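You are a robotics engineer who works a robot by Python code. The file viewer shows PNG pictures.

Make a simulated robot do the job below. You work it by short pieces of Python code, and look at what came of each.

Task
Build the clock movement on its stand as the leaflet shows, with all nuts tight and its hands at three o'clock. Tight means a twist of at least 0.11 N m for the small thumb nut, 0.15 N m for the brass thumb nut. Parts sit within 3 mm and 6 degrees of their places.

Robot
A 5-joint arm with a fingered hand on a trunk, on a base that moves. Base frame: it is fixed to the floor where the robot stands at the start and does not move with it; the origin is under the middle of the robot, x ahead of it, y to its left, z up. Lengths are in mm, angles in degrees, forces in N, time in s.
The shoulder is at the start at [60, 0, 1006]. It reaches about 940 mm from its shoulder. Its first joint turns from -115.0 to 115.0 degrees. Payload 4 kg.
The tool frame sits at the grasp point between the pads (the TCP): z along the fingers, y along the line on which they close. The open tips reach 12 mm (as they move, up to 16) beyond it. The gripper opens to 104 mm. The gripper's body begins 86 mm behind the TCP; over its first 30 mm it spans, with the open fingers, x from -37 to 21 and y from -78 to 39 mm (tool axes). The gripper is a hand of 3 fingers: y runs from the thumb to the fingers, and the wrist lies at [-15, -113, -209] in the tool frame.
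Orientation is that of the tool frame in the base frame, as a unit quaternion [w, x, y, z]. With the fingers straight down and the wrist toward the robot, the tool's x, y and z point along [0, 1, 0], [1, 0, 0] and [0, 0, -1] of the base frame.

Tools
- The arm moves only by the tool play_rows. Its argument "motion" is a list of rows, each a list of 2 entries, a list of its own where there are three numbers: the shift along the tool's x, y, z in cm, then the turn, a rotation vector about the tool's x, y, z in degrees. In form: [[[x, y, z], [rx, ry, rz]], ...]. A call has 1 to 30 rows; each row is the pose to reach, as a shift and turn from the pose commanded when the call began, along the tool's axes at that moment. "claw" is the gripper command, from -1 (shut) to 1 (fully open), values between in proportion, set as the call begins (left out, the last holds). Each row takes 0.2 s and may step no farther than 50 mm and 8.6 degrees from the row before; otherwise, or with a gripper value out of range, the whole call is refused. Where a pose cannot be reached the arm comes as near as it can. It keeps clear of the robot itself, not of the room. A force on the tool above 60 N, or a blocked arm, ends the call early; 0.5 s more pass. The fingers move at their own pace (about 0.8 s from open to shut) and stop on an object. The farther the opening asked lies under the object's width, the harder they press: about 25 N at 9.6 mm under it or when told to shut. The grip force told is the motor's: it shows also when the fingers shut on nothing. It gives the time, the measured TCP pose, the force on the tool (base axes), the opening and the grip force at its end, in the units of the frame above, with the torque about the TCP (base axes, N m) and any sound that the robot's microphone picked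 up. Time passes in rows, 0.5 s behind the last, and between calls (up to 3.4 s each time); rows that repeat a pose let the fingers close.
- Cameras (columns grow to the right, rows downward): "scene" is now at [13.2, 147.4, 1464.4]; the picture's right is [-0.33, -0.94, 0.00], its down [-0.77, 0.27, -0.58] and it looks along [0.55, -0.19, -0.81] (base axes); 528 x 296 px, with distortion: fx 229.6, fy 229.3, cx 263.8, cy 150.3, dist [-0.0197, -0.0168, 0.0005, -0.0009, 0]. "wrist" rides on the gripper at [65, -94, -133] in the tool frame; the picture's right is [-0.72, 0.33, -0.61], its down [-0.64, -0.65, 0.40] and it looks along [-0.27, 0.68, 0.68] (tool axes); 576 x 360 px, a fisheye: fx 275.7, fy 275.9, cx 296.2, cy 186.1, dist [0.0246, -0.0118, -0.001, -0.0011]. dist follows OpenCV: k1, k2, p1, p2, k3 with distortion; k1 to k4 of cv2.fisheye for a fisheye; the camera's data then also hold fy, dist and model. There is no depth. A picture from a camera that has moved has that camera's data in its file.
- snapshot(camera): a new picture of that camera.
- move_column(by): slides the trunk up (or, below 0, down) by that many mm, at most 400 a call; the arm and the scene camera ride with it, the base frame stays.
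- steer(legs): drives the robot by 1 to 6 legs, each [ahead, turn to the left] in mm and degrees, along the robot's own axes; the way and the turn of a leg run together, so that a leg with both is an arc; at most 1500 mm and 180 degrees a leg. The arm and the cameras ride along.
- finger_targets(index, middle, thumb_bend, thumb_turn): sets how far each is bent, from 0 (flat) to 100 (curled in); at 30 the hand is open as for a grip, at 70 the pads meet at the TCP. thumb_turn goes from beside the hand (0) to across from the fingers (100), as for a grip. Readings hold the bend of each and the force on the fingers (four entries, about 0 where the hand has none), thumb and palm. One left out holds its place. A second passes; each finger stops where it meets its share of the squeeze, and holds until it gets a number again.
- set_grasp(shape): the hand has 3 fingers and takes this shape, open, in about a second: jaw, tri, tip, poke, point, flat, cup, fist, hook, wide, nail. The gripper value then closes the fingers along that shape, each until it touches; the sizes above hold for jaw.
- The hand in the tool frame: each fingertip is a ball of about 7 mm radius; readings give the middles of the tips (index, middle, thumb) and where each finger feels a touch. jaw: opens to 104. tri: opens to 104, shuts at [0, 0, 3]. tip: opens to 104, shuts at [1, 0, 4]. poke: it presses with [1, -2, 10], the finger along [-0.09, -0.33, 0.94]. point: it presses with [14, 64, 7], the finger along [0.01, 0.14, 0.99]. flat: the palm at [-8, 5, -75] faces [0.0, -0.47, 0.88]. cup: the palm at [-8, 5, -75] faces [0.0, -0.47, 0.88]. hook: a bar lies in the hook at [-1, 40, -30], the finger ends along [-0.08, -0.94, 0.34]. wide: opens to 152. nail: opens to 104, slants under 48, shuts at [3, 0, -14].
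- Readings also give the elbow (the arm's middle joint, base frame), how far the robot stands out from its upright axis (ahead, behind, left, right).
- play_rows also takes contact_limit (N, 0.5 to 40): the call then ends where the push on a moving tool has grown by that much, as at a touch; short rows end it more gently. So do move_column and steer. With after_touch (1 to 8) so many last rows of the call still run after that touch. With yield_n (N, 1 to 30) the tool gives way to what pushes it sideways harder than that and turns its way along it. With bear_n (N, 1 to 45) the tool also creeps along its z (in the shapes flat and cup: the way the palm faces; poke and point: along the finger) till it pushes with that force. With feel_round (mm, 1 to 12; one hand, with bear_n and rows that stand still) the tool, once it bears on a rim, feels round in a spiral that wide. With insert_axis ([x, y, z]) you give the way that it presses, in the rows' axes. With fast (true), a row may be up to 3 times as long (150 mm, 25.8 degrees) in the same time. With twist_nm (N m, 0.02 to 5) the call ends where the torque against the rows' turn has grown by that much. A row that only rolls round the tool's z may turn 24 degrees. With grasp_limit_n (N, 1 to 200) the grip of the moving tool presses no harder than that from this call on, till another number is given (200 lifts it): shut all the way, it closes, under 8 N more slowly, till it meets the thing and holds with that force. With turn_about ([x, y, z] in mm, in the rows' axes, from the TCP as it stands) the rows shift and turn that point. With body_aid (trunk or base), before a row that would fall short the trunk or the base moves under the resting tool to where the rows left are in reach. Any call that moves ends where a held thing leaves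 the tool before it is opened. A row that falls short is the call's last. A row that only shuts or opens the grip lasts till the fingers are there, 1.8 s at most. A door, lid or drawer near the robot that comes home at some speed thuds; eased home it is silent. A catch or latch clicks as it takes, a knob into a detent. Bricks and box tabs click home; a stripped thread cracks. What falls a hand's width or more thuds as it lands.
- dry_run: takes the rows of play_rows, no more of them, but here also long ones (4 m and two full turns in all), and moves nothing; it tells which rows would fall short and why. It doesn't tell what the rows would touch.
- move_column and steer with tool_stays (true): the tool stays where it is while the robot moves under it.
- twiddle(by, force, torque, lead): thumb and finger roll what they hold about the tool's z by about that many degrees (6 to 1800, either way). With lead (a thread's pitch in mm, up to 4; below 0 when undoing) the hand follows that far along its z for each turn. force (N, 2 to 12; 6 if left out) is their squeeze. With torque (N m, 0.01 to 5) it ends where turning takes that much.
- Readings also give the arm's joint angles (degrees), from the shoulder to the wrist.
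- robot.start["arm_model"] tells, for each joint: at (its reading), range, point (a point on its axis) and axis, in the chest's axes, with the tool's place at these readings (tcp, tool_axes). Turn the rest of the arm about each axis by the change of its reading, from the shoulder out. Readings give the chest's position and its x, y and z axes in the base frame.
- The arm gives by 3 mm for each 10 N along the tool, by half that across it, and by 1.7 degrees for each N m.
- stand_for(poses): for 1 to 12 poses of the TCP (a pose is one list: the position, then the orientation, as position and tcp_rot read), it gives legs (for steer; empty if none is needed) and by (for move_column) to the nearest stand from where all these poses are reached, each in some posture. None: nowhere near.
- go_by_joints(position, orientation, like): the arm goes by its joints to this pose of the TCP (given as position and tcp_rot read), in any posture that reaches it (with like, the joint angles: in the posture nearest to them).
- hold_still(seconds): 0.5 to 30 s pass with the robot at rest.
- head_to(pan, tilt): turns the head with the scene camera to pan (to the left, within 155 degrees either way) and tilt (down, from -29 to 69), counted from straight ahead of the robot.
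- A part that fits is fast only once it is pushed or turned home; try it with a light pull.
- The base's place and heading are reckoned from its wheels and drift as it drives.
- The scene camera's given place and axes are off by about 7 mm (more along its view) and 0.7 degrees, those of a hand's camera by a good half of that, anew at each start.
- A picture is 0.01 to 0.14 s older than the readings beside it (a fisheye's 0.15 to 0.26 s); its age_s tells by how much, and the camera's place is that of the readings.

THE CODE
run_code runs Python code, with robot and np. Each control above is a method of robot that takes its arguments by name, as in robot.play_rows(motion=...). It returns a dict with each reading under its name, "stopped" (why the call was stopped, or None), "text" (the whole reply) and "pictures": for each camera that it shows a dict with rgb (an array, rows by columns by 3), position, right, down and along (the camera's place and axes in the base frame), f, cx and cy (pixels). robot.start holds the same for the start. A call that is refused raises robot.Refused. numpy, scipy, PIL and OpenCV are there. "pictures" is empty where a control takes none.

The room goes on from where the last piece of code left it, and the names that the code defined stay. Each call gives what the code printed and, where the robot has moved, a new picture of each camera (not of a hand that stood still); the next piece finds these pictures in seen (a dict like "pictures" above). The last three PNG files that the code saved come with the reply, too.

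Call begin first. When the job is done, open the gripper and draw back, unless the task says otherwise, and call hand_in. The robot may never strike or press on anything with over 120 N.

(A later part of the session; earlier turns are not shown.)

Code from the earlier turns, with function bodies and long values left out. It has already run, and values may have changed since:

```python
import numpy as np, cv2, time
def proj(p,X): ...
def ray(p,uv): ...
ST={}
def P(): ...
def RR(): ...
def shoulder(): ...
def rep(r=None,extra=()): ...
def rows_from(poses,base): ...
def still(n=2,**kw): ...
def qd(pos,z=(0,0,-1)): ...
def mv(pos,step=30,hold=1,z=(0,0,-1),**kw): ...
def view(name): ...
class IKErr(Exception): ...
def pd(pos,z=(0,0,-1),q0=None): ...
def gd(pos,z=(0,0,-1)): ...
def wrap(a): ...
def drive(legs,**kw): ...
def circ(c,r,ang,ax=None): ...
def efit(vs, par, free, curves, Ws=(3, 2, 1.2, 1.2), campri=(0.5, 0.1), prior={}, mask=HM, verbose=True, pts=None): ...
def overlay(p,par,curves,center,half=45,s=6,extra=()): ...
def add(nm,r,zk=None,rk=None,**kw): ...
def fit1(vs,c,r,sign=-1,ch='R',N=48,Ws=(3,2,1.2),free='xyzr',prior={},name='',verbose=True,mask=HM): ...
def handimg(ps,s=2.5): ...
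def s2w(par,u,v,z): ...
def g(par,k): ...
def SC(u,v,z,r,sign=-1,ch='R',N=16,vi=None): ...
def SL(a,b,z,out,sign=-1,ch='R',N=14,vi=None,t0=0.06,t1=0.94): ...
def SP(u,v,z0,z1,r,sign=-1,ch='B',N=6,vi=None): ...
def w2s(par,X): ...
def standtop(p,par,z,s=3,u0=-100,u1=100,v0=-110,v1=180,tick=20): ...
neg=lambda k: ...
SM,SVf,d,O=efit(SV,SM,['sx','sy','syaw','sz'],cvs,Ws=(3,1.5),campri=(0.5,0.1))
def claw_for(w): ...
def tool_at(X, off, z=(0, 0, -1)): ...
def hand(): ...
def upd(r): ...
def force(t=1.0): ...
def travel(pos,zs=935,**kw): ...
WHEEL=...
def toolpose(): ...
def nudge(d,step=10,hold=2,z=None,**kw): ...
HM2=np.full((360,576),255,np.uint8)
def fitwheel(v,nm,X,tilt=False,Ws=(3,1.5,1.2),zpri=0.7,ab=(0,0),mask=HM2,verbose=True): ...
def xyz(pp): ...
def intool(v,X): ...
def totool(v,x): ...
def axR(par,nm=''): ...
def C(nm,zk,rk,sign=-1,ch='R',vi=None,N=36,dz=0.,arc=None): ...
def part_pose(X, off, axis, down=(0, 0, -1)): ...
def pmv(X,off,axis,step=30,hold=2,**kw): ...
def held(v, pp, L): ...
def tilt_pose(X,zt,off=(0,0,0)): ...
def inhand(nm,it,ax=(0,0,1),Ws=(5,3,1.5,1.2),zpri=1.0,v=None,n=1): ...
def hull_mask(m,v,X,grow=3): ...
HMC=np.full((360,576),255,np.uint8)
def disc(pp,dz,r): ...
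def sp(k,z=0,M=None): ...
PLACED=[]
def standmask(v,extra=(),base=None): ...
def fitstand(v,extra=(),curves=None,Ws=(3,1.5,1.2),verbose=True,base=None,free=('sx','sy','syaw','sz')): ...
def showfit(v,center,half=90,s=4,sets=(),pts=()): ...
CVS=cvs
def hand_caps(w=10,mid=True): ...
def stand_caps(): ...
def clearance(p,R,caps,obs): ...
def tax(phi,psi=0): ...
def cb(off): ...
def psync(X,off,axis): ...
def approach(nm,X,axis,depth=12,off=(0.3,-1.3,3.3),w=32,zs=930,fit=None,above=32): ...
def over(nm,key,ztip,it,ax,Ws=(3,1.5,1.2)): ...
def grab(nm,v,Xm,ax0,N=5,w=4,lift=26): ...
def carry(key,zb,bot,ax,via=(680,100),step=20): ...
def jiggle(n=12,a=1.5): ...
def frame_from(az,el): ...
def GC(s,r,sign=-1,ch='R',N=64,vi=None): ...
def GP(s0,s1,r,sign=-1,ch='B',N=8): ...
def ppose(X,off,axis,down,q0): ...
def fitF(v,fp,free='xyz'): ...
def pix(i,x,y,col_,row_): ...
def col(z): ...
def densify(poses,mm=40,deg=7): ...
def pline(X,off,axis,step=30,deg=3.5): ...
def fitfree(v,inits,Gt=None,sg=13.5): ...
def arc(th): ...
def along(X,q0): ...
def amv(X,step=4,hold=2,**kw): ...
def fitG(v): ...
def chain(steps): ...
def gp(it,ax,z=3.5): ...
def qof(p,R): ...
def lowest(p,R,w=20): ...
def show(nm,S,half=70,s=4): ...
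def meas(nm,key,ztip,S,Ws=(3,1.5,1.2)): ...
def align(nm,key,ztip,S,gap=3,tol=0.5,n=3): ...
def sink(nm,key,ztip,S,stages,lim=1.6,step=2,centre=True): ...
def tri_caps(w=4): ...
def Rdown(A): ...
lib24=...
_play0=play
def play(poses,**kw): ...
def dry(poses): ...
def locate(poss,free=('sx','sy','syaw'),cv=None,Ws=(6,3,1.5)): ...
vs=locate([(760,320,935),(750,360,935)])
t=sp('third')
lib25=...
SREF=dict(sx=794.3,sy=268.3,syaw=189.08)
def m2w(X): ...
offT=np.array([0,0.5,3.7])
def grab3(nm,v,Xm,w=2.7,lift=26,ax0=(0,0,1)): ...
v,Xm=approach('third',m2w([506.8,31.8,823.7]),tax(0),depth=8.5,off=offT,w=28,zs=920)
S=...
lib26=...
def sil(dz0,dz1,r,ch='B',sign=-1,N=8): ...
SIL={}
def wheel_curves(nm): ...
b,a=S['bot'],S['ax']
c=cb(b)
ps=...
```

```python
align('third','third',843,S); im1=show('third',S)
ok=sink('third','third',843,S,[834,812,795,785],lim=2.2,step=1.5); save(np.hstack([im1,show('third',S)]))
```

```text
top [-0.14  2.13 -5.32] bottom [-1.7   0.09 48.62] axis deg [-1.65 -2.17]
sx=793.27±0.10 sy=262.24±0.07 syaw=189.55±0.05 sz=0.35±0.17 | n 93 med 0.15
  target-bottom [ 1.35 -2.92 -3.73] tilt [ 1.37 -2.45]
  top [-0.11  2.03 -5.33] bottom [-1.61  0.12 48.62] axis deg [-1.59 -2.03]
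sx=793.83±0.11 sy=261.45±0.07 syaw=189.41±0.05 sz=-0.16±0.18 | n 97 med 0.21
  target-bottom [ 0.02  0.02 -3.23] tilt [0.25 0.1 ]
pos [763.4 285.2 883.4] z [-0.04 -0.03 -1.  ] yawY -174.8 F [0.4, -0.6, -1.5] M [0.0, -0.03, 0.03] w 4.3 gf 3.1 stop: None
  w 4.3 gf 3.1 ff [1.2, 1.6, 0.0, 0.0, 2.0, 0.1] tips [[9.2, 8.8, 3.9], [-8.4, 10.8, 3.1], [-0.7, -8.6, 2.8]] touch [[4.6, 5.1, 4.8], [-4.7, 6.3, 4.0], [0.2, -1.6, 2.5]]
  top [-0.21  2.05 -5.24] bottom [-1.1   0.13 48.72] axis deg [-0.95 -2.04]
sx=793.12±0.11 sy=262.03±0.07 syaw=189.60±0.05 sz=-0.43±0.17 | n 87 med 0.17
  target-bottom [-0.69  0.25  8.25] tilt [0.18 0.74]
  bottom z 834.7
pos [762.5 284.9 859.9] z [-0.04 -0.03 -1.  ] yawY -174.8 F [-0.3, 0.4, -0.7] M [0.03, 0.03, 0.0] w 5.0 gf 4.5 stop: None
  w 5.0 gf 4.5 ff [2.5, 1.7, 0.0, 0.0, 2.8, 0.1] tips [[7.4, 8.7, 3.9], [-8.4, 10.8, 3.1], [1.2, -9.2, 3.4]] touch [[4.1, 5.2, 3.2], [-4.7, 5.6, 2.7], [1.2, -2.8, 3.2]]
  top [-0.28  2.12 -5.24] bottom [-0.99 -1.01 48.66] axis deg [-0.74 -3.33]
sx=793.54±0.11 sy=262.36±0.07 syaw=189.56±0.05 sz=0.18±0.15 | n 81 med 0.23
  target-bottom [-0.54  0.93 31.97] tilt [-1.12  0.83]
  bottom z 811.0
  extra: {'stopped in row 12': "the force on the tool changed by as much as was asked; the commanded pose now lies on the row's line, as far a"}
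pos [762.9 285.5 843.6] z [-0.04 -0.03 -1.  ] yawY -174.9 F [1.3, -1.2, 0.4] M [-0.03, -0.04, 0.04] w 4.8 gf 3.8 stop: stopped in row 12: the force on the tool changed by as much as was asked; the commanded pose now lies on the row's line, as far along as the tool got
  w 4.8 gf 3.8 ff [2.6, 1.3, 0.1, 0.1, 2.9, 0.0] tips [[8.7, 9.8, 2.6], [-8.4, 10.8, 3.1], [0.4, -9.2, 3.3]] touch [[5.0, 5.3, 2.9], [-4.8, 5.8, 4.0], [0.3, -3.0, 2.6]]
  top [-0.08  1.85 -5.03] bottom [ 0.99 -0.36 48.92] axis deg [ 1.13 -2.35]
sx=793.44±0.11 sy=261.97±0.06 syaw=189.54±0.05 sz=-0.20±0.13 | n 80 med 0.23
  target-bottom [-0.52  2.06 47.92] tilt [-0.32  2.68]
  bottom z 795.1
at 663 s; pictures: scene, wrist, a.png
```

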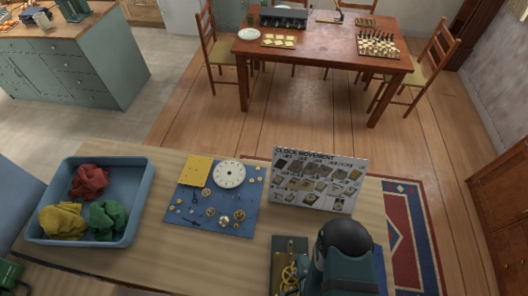

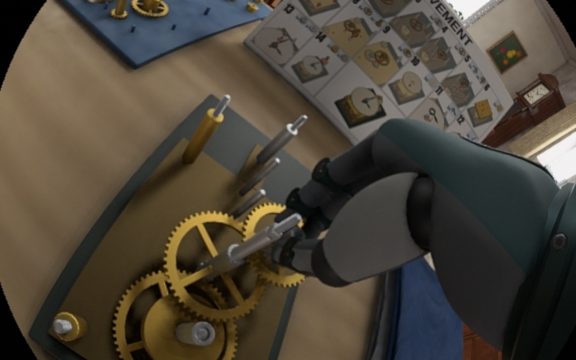

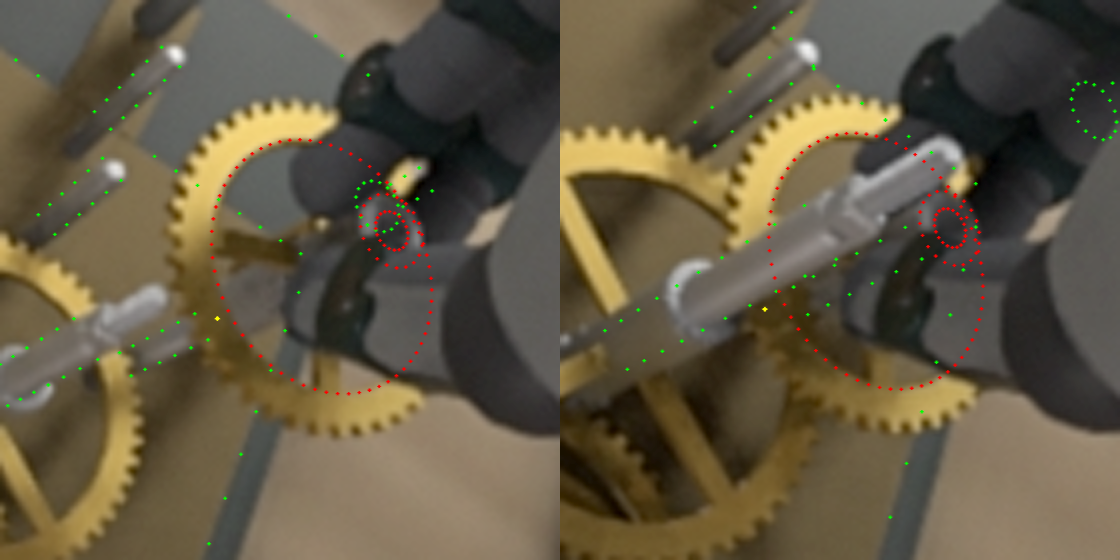

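```python
print(force(1.0)); ok=sink('third','third',843,S,[785],lim=2.8,step=1,centre=False); print(force(1.0)); save(show('third',S,70,5))
```

```text
[ 0.69 -2.6   0.02]
  extra: {'stopped in row 11': "the force on the tool changed by as much as was asked; the commanded pose now lies on the row's line, as far a"}
pos [762.8 284.2 836.4] z [-0.04 -0.03 -1.  ] yawY -174.9 F [-0.3, -0.3, 1.6] M [0.02, 0.01, 0.02] w 4.3 gf 3.8 stop: stopped in row 11: the force on the tool changed by as much as was asked; the commanded pose now lies on the row's line, as far along as the tool got
  w 4.3 gf 3.8 ff [2.3, 2.0, 0.0, 0.0, 2.9, 0.1] tips [[7.6, 9.2, 2.8], [-8.4, 10.8, 3.1], [-0.3, -8.5, 3.3]] touch [[4.8, 4.7, 3.2], [-4.7, 5.6, 3.6], [-0.4, -3.1, 2.7]]
  top [ 0.22  2.08 -5.64] bottom [-0.44 -0.03 48.31] axis deg [-0.71 -2.24]
sx=793.19±0.10 sy=261.58±0.07 syaw=189.48±0.05 sz=0.22±0.12 | n 77 med 0.26
  target-bottom [-0.26  0.94 55.09] tilt [-0.03  0.86]
  bottom z 787.9
[-0.06 -0.36  1.77]
at 668 s; pictures: scene, wrist, a.png
```

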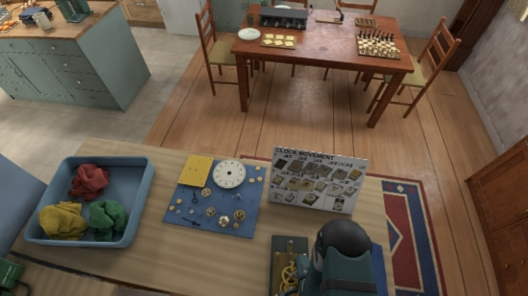

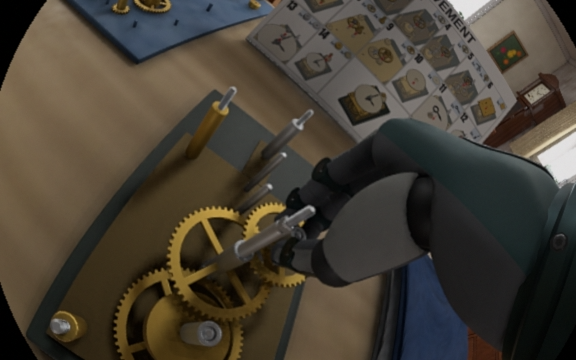

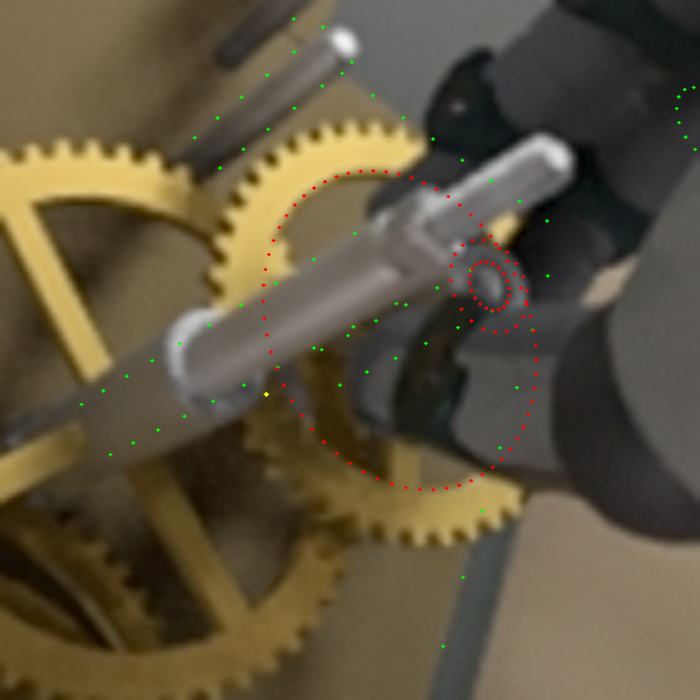

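```python
still(3,claw=claw_for(13)); hand()
r=nudge([0,0,80],step=8,hold=0,contact_limit=3.5); rep()
assert not r['stopped']
mv((750,330,935),hold=3); PLACED.append(('third',824,31))
v=view(); M=fitstand(v); pq=fitwheel(v,'third',sp('third',841,M),tilt=True,zpri=3,mask=HMC); print(xyz(pq)-sp('third',787,M))
im1=showfit(v,sp('centre',810),100,3,[(pq,wheel_curves('third'),(255,0,0))])
mv((720,300,1000)); h=ST['robot x, y, heading'][2]
drive([[0,wrap(85-h)],[-340,0],[0,45]]); gd((720,200,990))
vs=locate([(820,300,935),(860,340,935)])
save(np.hstack([im1,showfit(vs[0],sp('centre',810),150,2,[(SM,CVS,(0,255,0))])]))
```

```text
w 11.6 gf 0.1 ff [0.0, 0.1, 0.0, 0.0, 0.0, 0.1] tips [[7.6, 13.5, 3.8], [-8.9, 13.0, 4.0], [-0.3, -14.1, 3.4]] touch None
pos [763.7 285.8 916. ] z [-0.04 -0.03 -1.  ] yawY -174.9 F [0.0, 0.0, 0.4] M [0.0, 0.0, 0.01] w 11.9 gf 0.1 stop: None
sx=792.82±0.12 sy=261.62±0.08 syaw=189.59±0.05 sz=0.22±0.20 | n 111 med 0.20
x=759.75±0.26 y=284.28±0.13 z=841.90±0.74 a=-0.59±0.44 b=0.62±0.45 | n 93 med 0.14
[-0.41 -0.47 54.67]
base [1108.4, -38.7, 129.2] shoulder [1073.76    8.62 1383.7 ]
sx=796.19±0.10 sy=264.59±0.11 syaw=189.39±0.07 | n 105 med 0.24
sx=796.20±0.09 sy=265.01±0.08 syaw=189.32±0.06 | n 141 med 0.43
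at 687 s; pictures: scene, wrist, a.png
```

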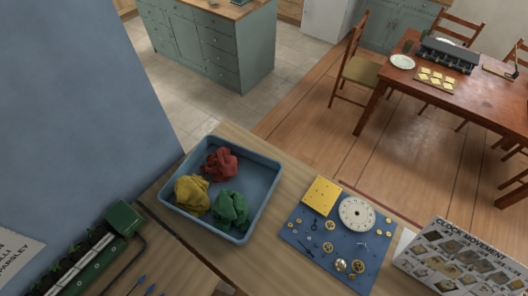

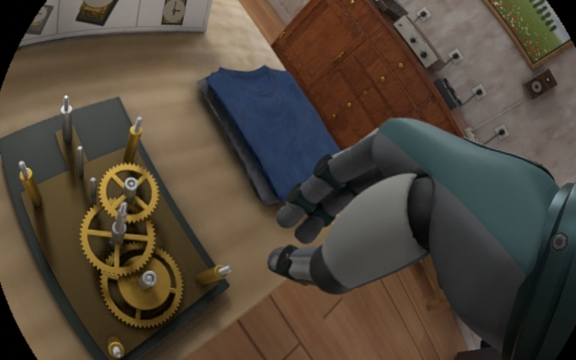

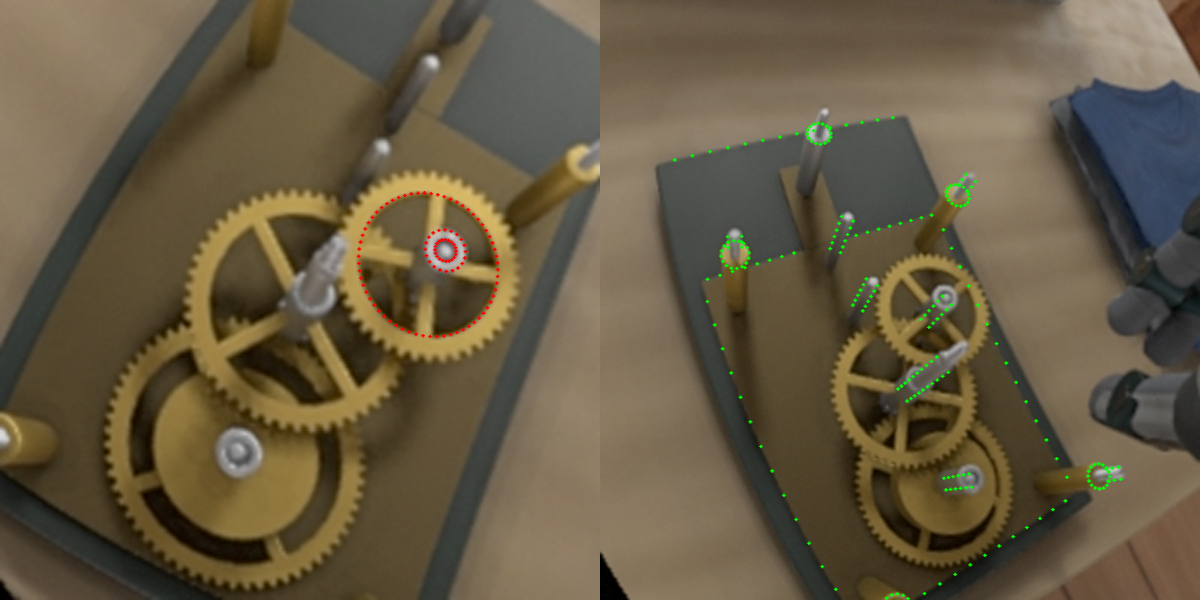

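```python
mv((720,200,935))
v,Xm=approach('escape',m2w([528.8,-191.75,823.6]),tax(0),depth=1.0,off=offT,w=16,zs=900); rep()
r=nudge([0,0,-5],step=0.7,hold=0,contact_limit=1.8); rep(); hand()
v=view(); Xm=xyz(fitwheel(v,'escape',Xm)); print(intool(v,Xm))
save(overlay(v,dict(x=Xm[0],y=Xm[1],z=Xm[2]),wheel_curves('escape'),Xm,50,6))
```

```text
part [ 530.25 -196.13  823.47] d [ -2.13  -0.08 -30.88]
  part [ 530.39 -196.    823.82] d [-0.13  1.14 -1.24]
  part [ 530.87 -196.3   823.75] d [-0.04 -0.13 -0.09]
pos [ 531.6 -196.7  826.9] z [ 0. -0. -1.] yawY -160.8 F [-0.4, -1.0, 0.0] M [-0.01, 0.01, -0.02] w 15.2 gf 0.1 stop: None
  extra: {'stopped in row 5': "the force on the tool changed by as much as was asked; the commanded pose now lies on the row's line, as far a"}
pos [ 532.  -195.2  825. ] z [ 0. -0. -1.] yawY -160.8 F [-0.3, 0.1, 0.8] M [0.0, 0.04, 0.03] w 15.5 gf 0.0 stop: stopped in row 5: the force on the tool changed by as much as was asked; the commanded pose now lies on the row's line, as far along as the tool got
  w 15.5 gf 0.0 ff [0.1, 0.2, 0.1, 0.0, 0.6, 0.0] tips [[8.8, 14.5, 3.7], [-8.9, 14.9, 3.1], [-0.2, -16.6, 2.9]] touch [None, None, [-4.5, -18.6, 11.9]]
x=531.06±0.41 y=-195.26±0.14 z=824.04±0.53 | n 56 med 0.22
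[-0.16  0.49  0.96]
at 700 s; pictures: scene, wrist, a.png
```

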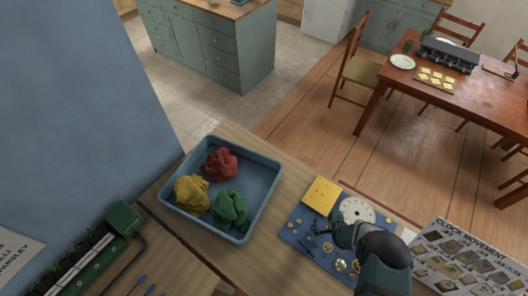

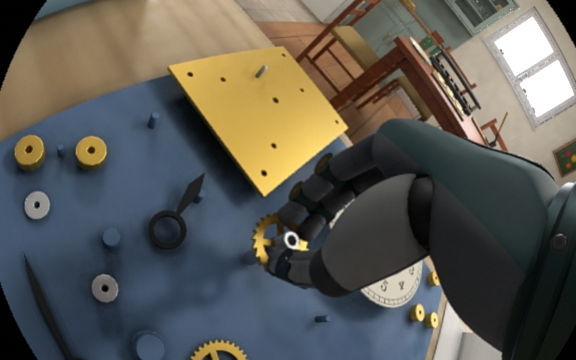

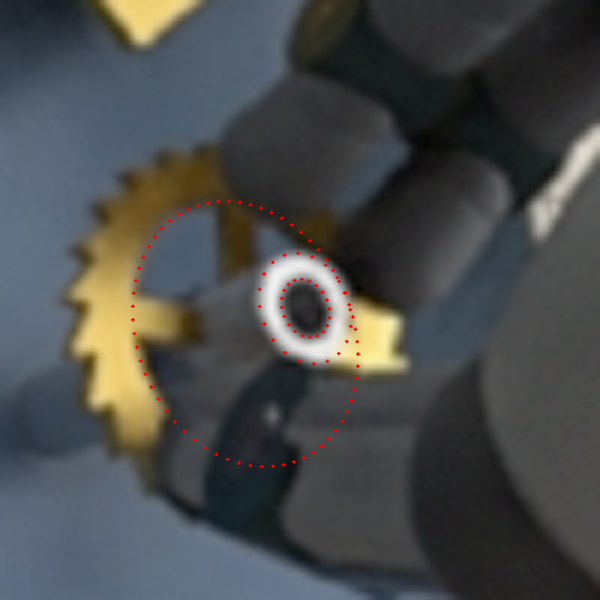

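```python
still(4,claw=claw_for(8.5)); hand()
r=nudge([0,0,-2.2],step=0.5,hold=1,contact_limit=2.5); rep(); hand()
v=view(); Xm=xyz(fitwheel(v,'escape',Xm)); it=intool(v,Xm); print(it)
r=still(6,claw=claw_for(2.9),grasp_limit_n=12); hand()
v,pq,it,bot,ax=inhand('escape',it,(0,0,1),Ws=(3,1.5,1.2))
r=nudge([0,0,7],step=2,hold=1); hand()
def jiggle(n=12,a=1.5):
    p,R=ST['cmd']; return play([(p+[0,0,a*(i%2)],R) for i in range(1,n+1)]+[(p,R)])
for i in range(3):
    if r['stopped']: break
    v,pq,it,bot,ax=inhand('escape',it,ax,Ws=(3,1.5,1.2)); r=jiggle(10); hand()
v,pq,it,bot,ax=inhand('escape',it,ax,Ws=(3,1.5,1.2))
save(showfit(v,xyz(pq)-[0,0,20],50,6,[(pq,wheel_curves('escape')+sil(-20,-54,6),(255,0,0))]))
```

```text
w 8.1 gf 1.9 ff [0.6, 1.2, 0.0, 0.1, 3.0, 0.0] tips [[9.4, 11.6, 3.0], [-8.7, 9.3, 3.2], [-0.2, -9.5, 3.4]] touch [[4.0, 7.1, 2.3], [-3.9, 6.2, 3.0], [1.3, -5.4, 4.5]]
  extra: {'stopped in row 6': "the force on the tool changed by as much as was asked; the commanded pose now lies on the row's line, as far a"}
pos [ 530.6 -196.7  824.9] z [ 0. -0. -1.] yawY -160.8 F [0.3, 0.8, 0.9] M [-0.01, 0.01, 0.02] w 9.4 gf 1.7 stop: stopped in row 6: the force on the tool changed by as much as was asked; the commanded pose now lies on the row's line, as far along as the tool got
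  w 9.4 gf 1.7 ff [0.1, 0.1, 0.0, 0.0, 3.9, 0.0] tips [[8.3, 11.8, 3.9], [-9.3, 11.5, 3.3], [-0.3, -9.9, 1.8]] touch [None, None, [2.1, -7.4, 7.1]]
x=530.96±0.54 y=-194.40±0.20 z=823.68±0.64 | n 33 med 0.39
[-1.49 -0.61  1.22]
  w 8.4 gf 12.0 ff [4.3, 3.8, 0.1, 0.0, 8.9, 0.1] tips [[6.9, 11.3, 2.5], [-10.0, 9.2, 3.2], [0.7, -5.8, 0.8]] touch [[4.4, 6.5, 2.6], [-5.2, 7.1, 2.6], [-0.5, -0.9, 2.7]]
  top [-1.32  2.01  1.24] bottom [-14.11  13.51  52.42] axis deg [-13.58  12.21]
  w 7.1 gf 11.8 ff [4.3, 4.0, 0.1, 0.0, 7.6, 0.0] tips [[8.9, 10.2, 2.8], [-10.0, 9.2, 3.2], [-0.3, -6.5, 2.9]] touch [[4.8, 6.9, 3.1], [-5.0, 6.8, 2.8], [-0.1, -1.3, 3.0]]
  top [-1.89  3.46  1.65] bottom [-6.14  3.82 55.48] axis deg [-4.51  0.38]
  w 6.6 gf 10.1 ff [4.3, 4.2, 0.0, 0.0, 6.7, 0.1] tips [[8.9, 10.2, 2.8], [-8.9, 9.1, 3.1], [-0.3, -6.5, 2.9]] touch [[4.3, 7.5, 3.6], [-4.4, 7.0, 2.5], [0.7, -0.6, 2.6]]
  top [-1.17  3.66  1.13] bottom [-8.71  0.12 54.49] axis deg [-8.   -3.76]
  w 6.8 gf 9.6 ff [4.8, 4.4, 0.1, 0.1, 6.5, 0.1] tips [[8.9, 10.2, 2.8], [-8.9, 9.1, 3.1], [-0.3, -6.5, 2.9]] touch [[4.6, 7.2, 3.2], [-5.4, 7.2, 2.8], [0.1, -1.2, 1.6]]
  top [-0.83  3.87  0.99] bottom [-8.83 -0.   54.25] axis deg [-8.5 -4.1]
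  w 5.9 gf 7.6 ff [4.5, 3.4, 0.0, 0.0, 5.0, 0.1] tips [[8.7, 10.7, 3.3], [-9.4, 9.2, 4.3], [0.2, -7.0, 1.7]] touch [[4.6, 7.7, 3.1], [-4.7, 5.6, 1.7], [0.2, -2.4, 3.7]]
  top [-0.57  3.2   1.19] bottom [-2.72  0.45 55.08] axis deg [-2.28 -2.92]
at 713 s; pictures: scene, wrist, a.png
```

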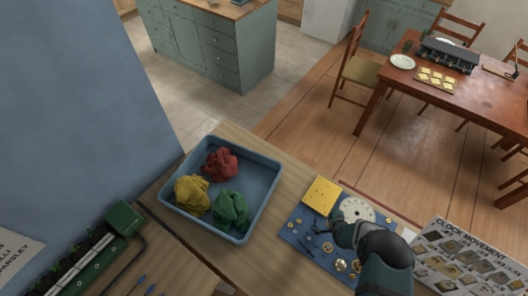

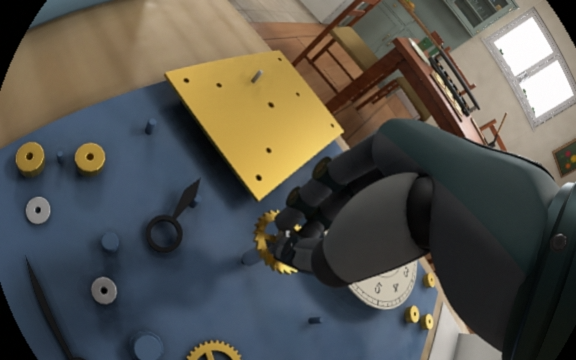

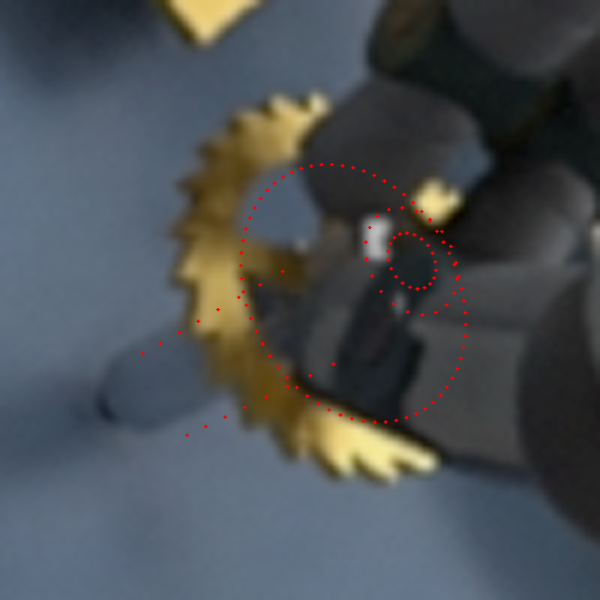

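```python
b,a=np.array([-2.5,1.5,55.1]),tax(-2,-2); r=nudge([0,0,22],step=4,hold=0); c=cb(b)
ps=chain([([c[0],c[1],799],b,a,15),([730,-190,799],b,a,25),([720,-50,795],b,a,25),([720,110,800],b,a,25),([725,140,870],b,a,25),(s2w(SM,-30,47,870),b,a,25),(sp('escape',856),b,a,10)])
assert dry(ps[::3]+ps[-1:])
r=play(ps+ps[-1:]*2); rep(); hand()
S=dict(it=it,ax=a); meas('escape','escape',843,S,Ws=(4,2,1.2))
save(np.hstack([show('escape',S,50,7),showfit(S['v'],xyz(S['pq'])-[0,0,30],50,7,[(S['pq'],sil(-28,-54,6)+[C('','z',6,dz=-54,N=16)],(255,255,0))])]))
```

```text
every row is in reach
pos [751.  253.2 909.4] z [-0.05 -0.   -1.  ] yawY 137.8 F [0.5, 0.7, -0.8] M [-0.01, 0.02, -0.01] w 6.1 gf 8.6 stop: None
  w 6.1 gf 8.6 ff [4.3, 3.9, 0.0, 0.0, 5.3, 0.0] tips [[9.1, 9.0, 4.7], [-8.7, 8.8, 3.1], [0.1, -7.5, 1.4]] touch [[4.5, 7.2, 3.0], [-5.0, 6.6, 3.1], [0.2, -1.4, 2.2]]
  top [-1.06  1.46  0.48] bottom [10.19  3.94 53.24] axis deg [11.93  2.64]
sx=795.91±0.17 sy=264.72±0.19 syaw=189.22±0.08 sz=1.12±0.38 | n 73 med 0.23
  target-bottom [ 10.54   7.71 -13.5 ] tilt [12.93  7.29]
at 723 s; pictures: scene, wrist, a.png
```

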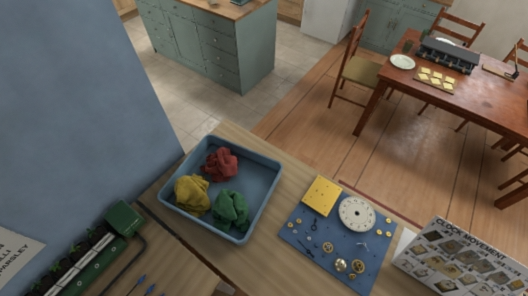

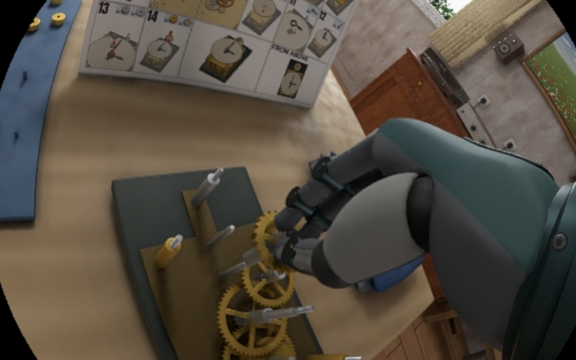

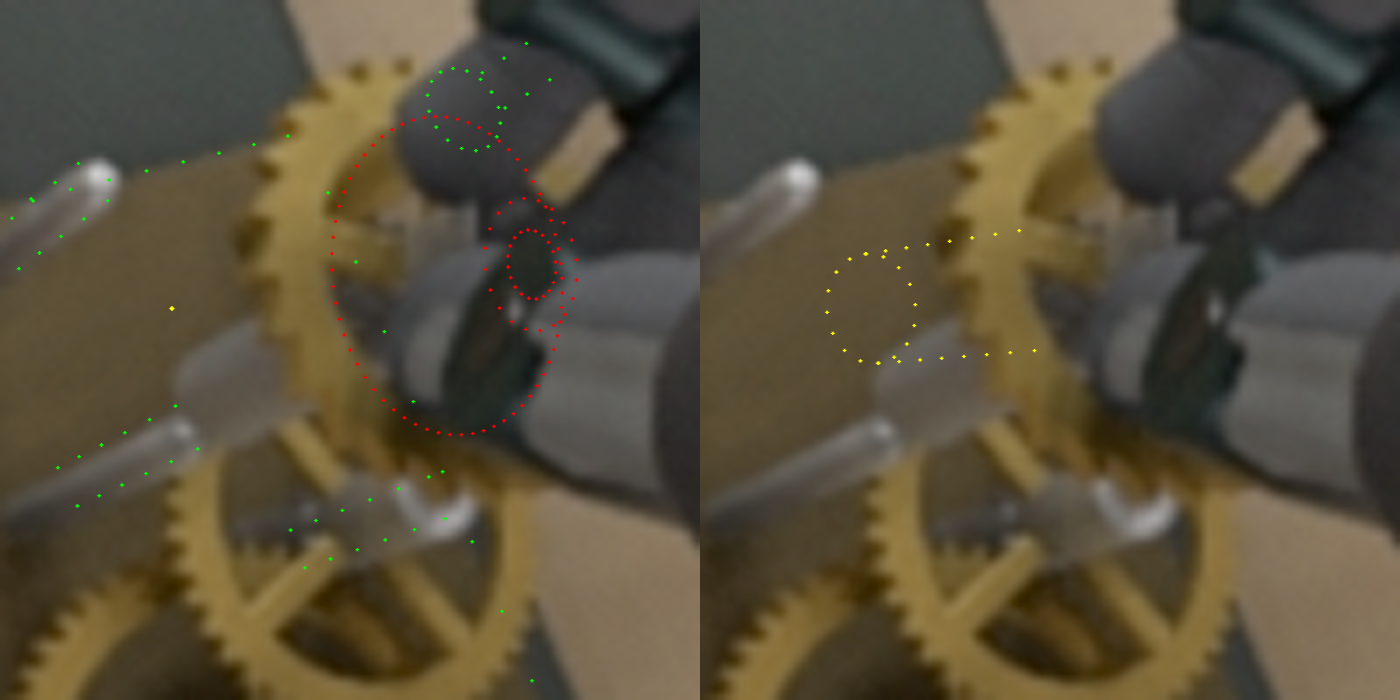

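```python
lib27=r'''
def endarc(dz,r,ch='B',sign=-1,N=11):
    # the half of the bottom rim that forms the outline
    def fn(par,p):
        a=axR(par)[:,2]; c=xyz(par)+a*dz; w=p['position']-c; w-=a*(w@a); w/=np.linalg.norm(w); n=np.cross(a,w)
        t=np.radians(np.linspace(-65,65,N))[:,None]; u=np.cos(t)*w+np.sin(t)*n
        return c+r*u,c+r*u-a*0.5
    return (fn,sign,ch,None)
def inhand_pipe(nm,it,ax,Ws=(3,1.5,1.2),zpri=1.0,v=None,n=1):
    v=view(n=n) if v is None else v; u=-v['tool'][1]@np.array(ax,float); X=totool(v,WHEEL[nm]['anchor'])
    pp=dict(x=X[0],y=X[1],z=X[2],a=np.degrees(u[0]),b=np.degrees(u[1]))
    pq,_,_,O=efit([v],pp,list(pp),wheel_curves(nm),Ws=Ws,campri=None,prior={'x':.5,'y':.5,'z':.3},mask=HM2,verbose=False)
    it=intool(v,xyz(pq)); b,a=held(v,pq,WHEEL[nm]['L']); print('  top',it,'bottom',b,'axis deg',np.degrees(a[:2]),[len(o[2]) for o in O]); return v,pq,it,b,a
_inhand0=inhand
def inhand(nm,*a,**k): return (inhand_pipe if 'anchor' in WHEEL[nm] else _inhand0)(nm,*a,**k)
def clickto(v,center,half,s,xy):
    u,w=proj(v,center)[0]; u0=int(np.clip(u-half,0,576-2*half)); v0=int(np.clip(w-half,0,360-2*half)); return (u0+(xy[0]+.5)/s-.5,v0+(xy[1]+.5)/s-.5)
def ontoolz(v,uv,z):
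    r=ray(v,uv)[0]@v['tool'][1]; c=intool(v,v['position']); return c+r*(z-c[2])/r[2]
'''
open('lib27.py','w').write(lib27); exec(lib27)
v=S['v']; b=ontoolz(v,clickto(v,xyz(S['pq'])-[0,0,30],50,7,(216,402)),55.1); print(b)
WHEEL['esc2']=dict(top=None,hole=0,rings=[],L=54,R=[(-10,24),(-54,7)],anchor=(-0.3,2.8,1.2)); SIL['esc2']=sil(-41,-53,6,N=7)+[endarc(-54,6)]
a=b-np.array(WHEEL['esc2']['anchor']); a/=np.linalg.norm(a)
S=dict(it=WHEEL['esc2']['anchor'],ax=a); meas('esc2','escape',843,S); save(show('esc2',S,50,7))
```

```text
[-0.04 -1.17 55.1 ]
  top [-0.17  2.87  1.2 ] bottom [-0.17 -0.18 55.11] axis deg [-0.   -3.24] [7, 6, 6]
sx=795.88±0.18 sy=264.73±0.19 syaw=189.24±0.09 sz=1.11±0.39 | n 68 med 0.26
  target-bottom [  0.6    2.82 -11.12] tilt [0.49 2.34]
at 723 s; pictures: a.png
```

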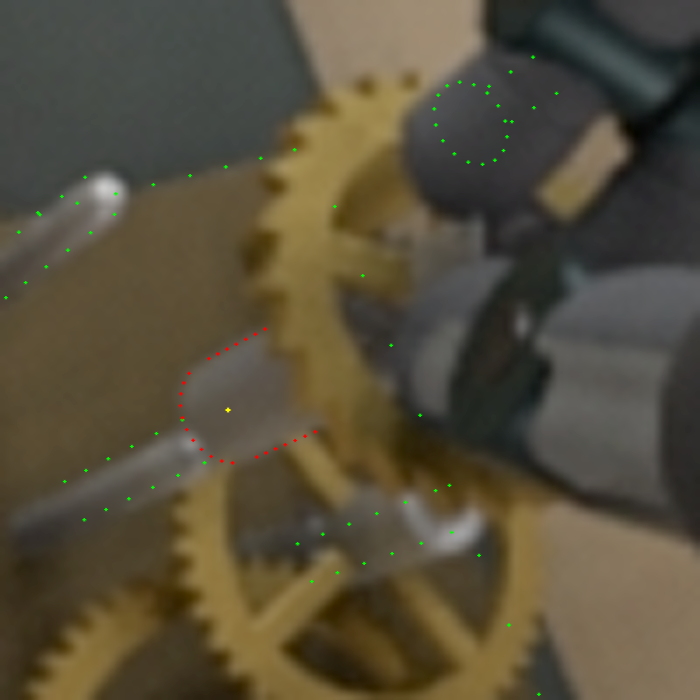

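```python
align('esc2','escape',843,S,gap=9,tol=0.6); im1=show('esc2',S,50,6)
ok=sink('esc2','escape',843,S,[835,815],lim=2.3,step=1.5,centre=False); save(np.hstack([im1,show('esc2',S,50,6)]))
```

```text
top [-0.15  2.88  1.2 ] bottom [-0.78 -1.72 55.  ] axis deg [-0.68 -4.89] [7, 5, 6]
sx=795.70±0.18 sy=264.71±0.20 syaw=189.37±0.09 sz=0.76±0.37 | n 70 med 0.27
  target-bottom [-1.8   1.16 -9.4 ] tilt [-1.59  0.63]
  top [-0.3  2.8  1.2] bottom [ 0.88 -3.19 54.85] axis deg [ 1.25 -6.36] [8]
sx=795.34±0.18 sy=265.36±0.19 syaw=189.34±0.08 sz=0.95±0.37 | n 72 med 0.29
  target-bottom [-1.04  1.72 -9.12] tilt [0.09 2.44]
  top [-0.23  2.85  1.22] bottom [-0.07 -1.13 55.07] axis deg [ 0.17 -4.21] [6, 6, 7]
sx=795.96±0.19 sy=264.83±0.20 syaw=189.27±0.09 sz=0.55±0.39 | n 67 med 0.23
  target-bottom [ 2.17 -2.33 -9.02] tilt [ 1.1  -2.08]
  extra: {'stopped in row 10': "the force on the tool changed by as much as was asked; the commanded pose now lies on the row's line, as far a"}
pos [749.9 254.3 897.3] z [-0.08  0.09 -0.99] yawY 142.2 F [0.6, -1.0, 0.8] M [0.01, -0.04, 0.0] w 5.4 gf 6.6 stop: stopped in row 10: the force on the tool changed by as much as was asked; the commanded pose now lies on the row's line, as far along as the tool got
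  w 5.4 gf 6.6 ff [4.5, 4.0, 0.1, 0.0, 5.0, 0.0] tips [[8.0, 9.6, 3.6], [-8.3, 9.1, 3.9], [-0.1, -7.9, 1.6]] touch [[5.0, 6.7, 3.4], [-4.5, 6.0, 4.0], [-0.2, -2.5, 3.0]]
  top [-0.21  2.86  1.21] bottom [-1.27 -0.28 55.11] axis deg [-1.13 -3.34] [6, 4, 6]
sx=795.93±0.19 sy=264.11±0.21 syaw=189.35±0.10 sz=0.91±0.37 | n 63 med 0.28
  target-bottom [ 2.36 -4.49  1.37] tilt [ 1.03 -3.71]
  bottom z 841.6
at 729 s; pictures: scene, wrist, a.png
```

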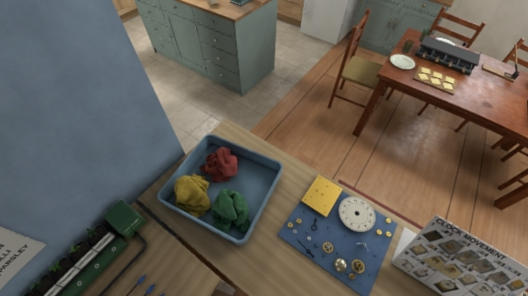

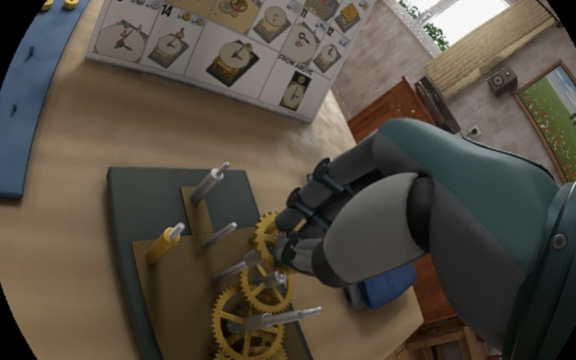

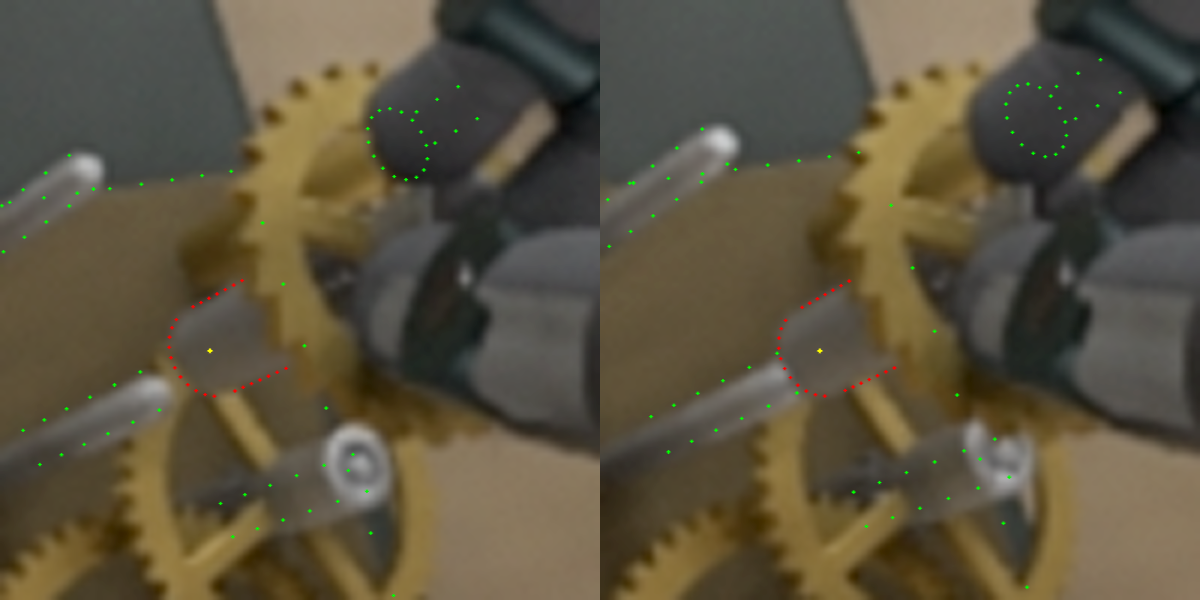

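```python
nudge([0,0,5],step=2,hold=1)
b=np.array([-0.5,-0.7,55.1]); a=b-np.array([-0.25,2.85,1.2]); a/=np.linalg.norm(a)
for k in range(3):
    S['ax']=a; meas('esc2','escape',843,S,Ws=(2.5,1.5,1.2)); d=sp('escape',843,S['M'])-totool(S['v'],(b+S['bot'])/2); print('use',d)
    if k and np.hypot(*d[:2])<0.6: break
    pmv(cb(b)+d+[0,0,5],b,a,step=3,hold=2)
save(show('esc2',S,50,7))
```

```text
top [-0.23  2.85  1.22] bottom [ 1.25 -0.66 55.08] axis deg [ 1.57 -3.73] [7, 4, 6]
sx=795.02±0.20 sy=264.78±0.22 syaw=189.33±0.11 sz=1.62±0.41 | n 65 med 0.40
  target-bottom [ 3.17 -1.62 -2.3 ] tilt [ 2.34 -1.28]
use [ 2.62 -2.29 -2.31]
  top [-0.22  2.86  1.21] bottom [ 1.25 -0.95 55.06] axis deg [ 1.56 -4.04] [7, 4, 5]
sx=795.01±0.19 sy=263.76±0.19 syaw=189.17±0.09 sz=1.08±0.37 | n 73 med 0.36
  target-bottom [ 0.24  0.59 -5.79] tilt [1.09 1.46]
use [-0.22 -0.17 -5.77]
at 731 s; pictures: scene, wrist, a.png
```

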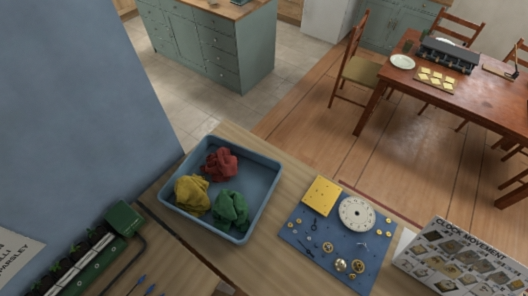

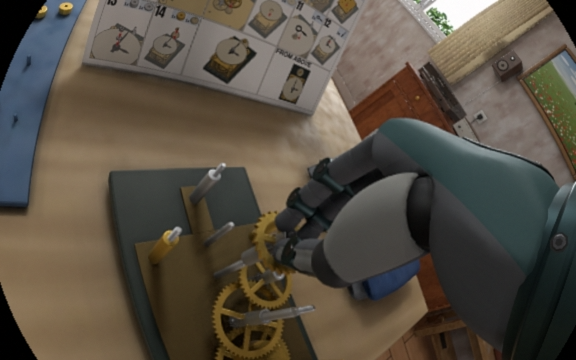

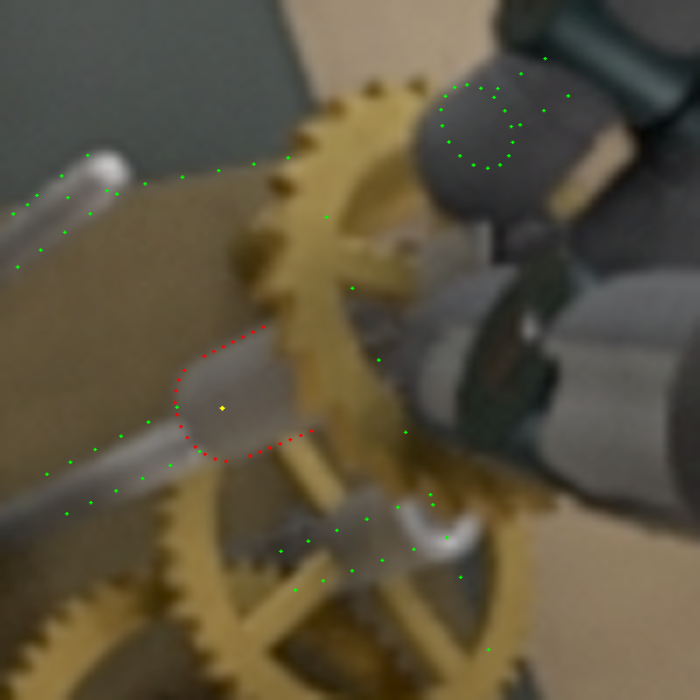

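```python
cvE=SP('escapeu','escapev',805,838,'ra',N=12)
M2,_,_,O=efit([S['v']],S['M'],['escapev','ra'],cvE,Ws=(3,1.5),campri=None,mask=None)
d=sp('escape',843,M2)-totool(S['v'],S['bot']); print(d); SM['escapev']=(M2['escapev']+SM['escapev'])/2
pmv(cb(b)+np.r_[d[:2],0],b,a,hold=2); meas('esc2','escape',843,S,Ws=(2.5,1.5,1.2))
M2,_,_,O=efit([S['v']],S['M'],['escapev','ra'],cvE,Ws=(3,1.5),campri=None,mask=None)
d=sp('escape',843,M2)-totool(S['v'],S['bot']); print(d); im1=show('esc2',S,50,6)
if np.hypot(*d[:2])<1.3:
    ok=sink('esc2','escape',843,S,[835,815],lim=2.3,step=1.5,centre=False)
save(np.hstack([im1,show('esc2',S,50,6)]))
```

```text
escapev=45.76±0.11 ra=3.17±0.10 | n 19 med 0.08
[ 1.56  0.8  -5.79]
  top [-0.18  2.87  1.21] bottom [ 0.99  0.16 55.12] axis deg [ 1.24 -2.88] [7, 5, 6]
sx=795.45±0.17 sy=265.11±0.18 syaw=189.31±0.08 sz=0.74±0.35 | n 70 med 0.28
  target-bottom [ 0.54 -1.32 -6.13] tilt [1.75 0.53]
escapev=45.90±0.10 ra=3.11±0.10 | n 20 med 0.10
[ 1.07 -1.23 -6.13]
at 732 s; pictures: scene, wrist, a.png
```

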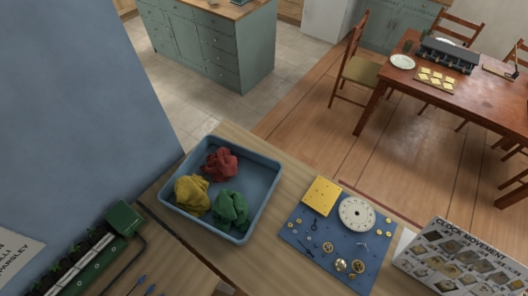

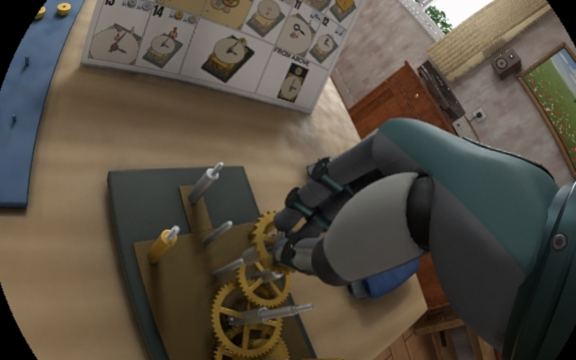

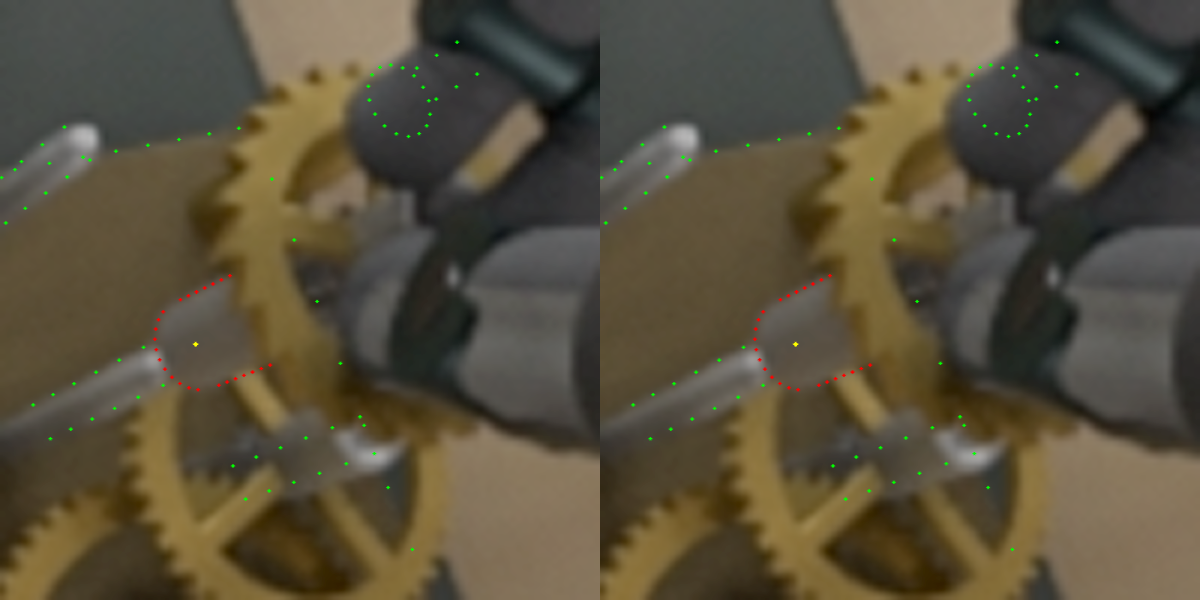

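```python
SM['escapev']=45.9
pmv(cb(b)+np.r_[0.7*d[:2],0],b,a,hold=1)
ok=sink('esc2','escape',843,S,[835,815],lim=2.3,step=1.5,centre=False); save(show('esc2',S,50,6))
```

```text
pos [753.4 254.6 890.1] z [-0.06  0.04 -1.  ] yawY 139.9 F [0.2, -0.8, 0.4] M [0.0, -0.02, 0.01] w 4.0 gf 4.3 stop: None
  w 4.0 gf 4.3 ff [4.2, 3.4, 0.0, 0.1, 5.0, 0.0] tips [[9.3, 9.8, 3.9], [-8.9, 9.0, 3.6], [0.3, -5.9, 3.1]] touch [[5.2, 6.6, 2.8], [-5.3, 5.1, 3.4], [-0.3, -2.3, 2.8]]
  top [-0.16  2.89  1.22] bottom [ 0.46  0.12 55.15] axis deg [ 0.66 -2.94] [6, 5, 4]
sx=795.93±0.19 sy=264.20±0.18 syaw=189.32±0.08 sz=0.53±0.33 | n 65 med 0.20
  target-bottom [ 0.15 -0.86  7.96] tilt [1.33 0.12]
  bottom z 835.0
pos [753.5 254.8 871. ] z [-0.06  0.04 -1.  ] yawY 139.9 F [-0.4, -0.5, -0.4] M [0.02, 0.01, 0.01] w 5.2 gf 6.0 stop: None
  w 5.2 gf 6.0 ff [2.5, 2.0, 0.0, 0.1, 3.0, 0.1] tips [[8.5, 11.3, 3.6], [-9.6, 10.0, 3.3], [-0.3, -9.1, 2.1]] touch [[5.0, 6.5, 3.4], [-5.3, 6.3, 4.5], [-0.3, -2.7, 3.0]]
  top [-0.19  2.87  1.23] bottom [ 1.65 -0.05 55.12] axis deg [ 1.95 -3.1 ] [6, 5, 4]
sx=795.67±0.18 sy=264.64±0.18 syaw=189.31±0.08 sz=0.61±0.31 | n 65 med 0.25
  target-bottom [ 0.47  0.5  27.58] tilt [2.04 1.22]
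  bottom z 815.4
at 739 s; pictures: scene, wrist, a.png
```

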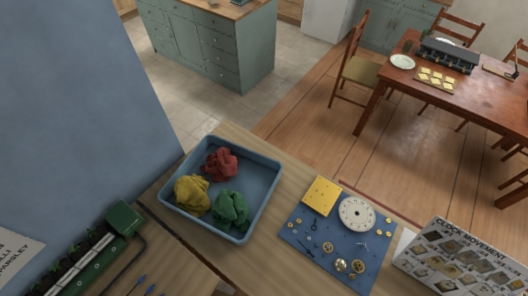

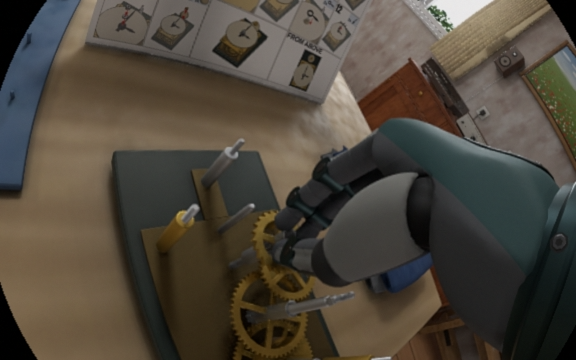

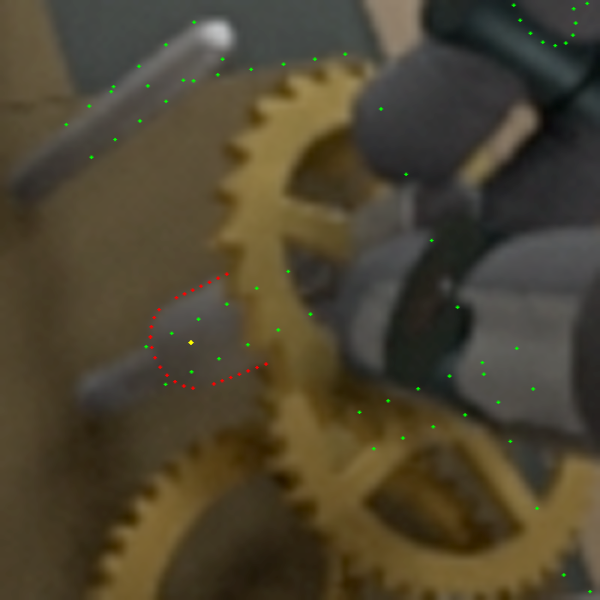

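```python
ok=sink('esc2','escape',843,S,[798,785],lim=2.6,step=1.2,centre=False); print(force(1.0)); save(show('esc2',S,50,6))
```

```text
pos [752.9 254.1 853.7] z [-0.06  0.04 -1.  ] yawY 139.9 F [0.3, 0.9, 0.6] M [0.02, -0.04, 0.01] w 4.3 gf 6.3 stop: None
  w 4.3 gf 6.3 ff [3.3, 3.3, 0.0, 0.0, 4.6, 0.0] tips [[9.1, 10.3, 3.5], [-9.5, 9.4, 4.5], [0.1, -7.1, 2.0]] touch [[4.8, 7.3, 5.1], [-4.7, 5.9, 3.7], [0.1, -1.7, 3.3]]
Traceback (most recent call last):
  File "code105", line 1, in <module>
    ok=sink('esc2','escape',843,S,[798,785],lim=2.6,step=1.2,centre=False); print(force(1.0)); save(show('esc2',S,50,6))
ValueError: need at least one array to concatenate
at 742 s; pictures: scene, wrist
```

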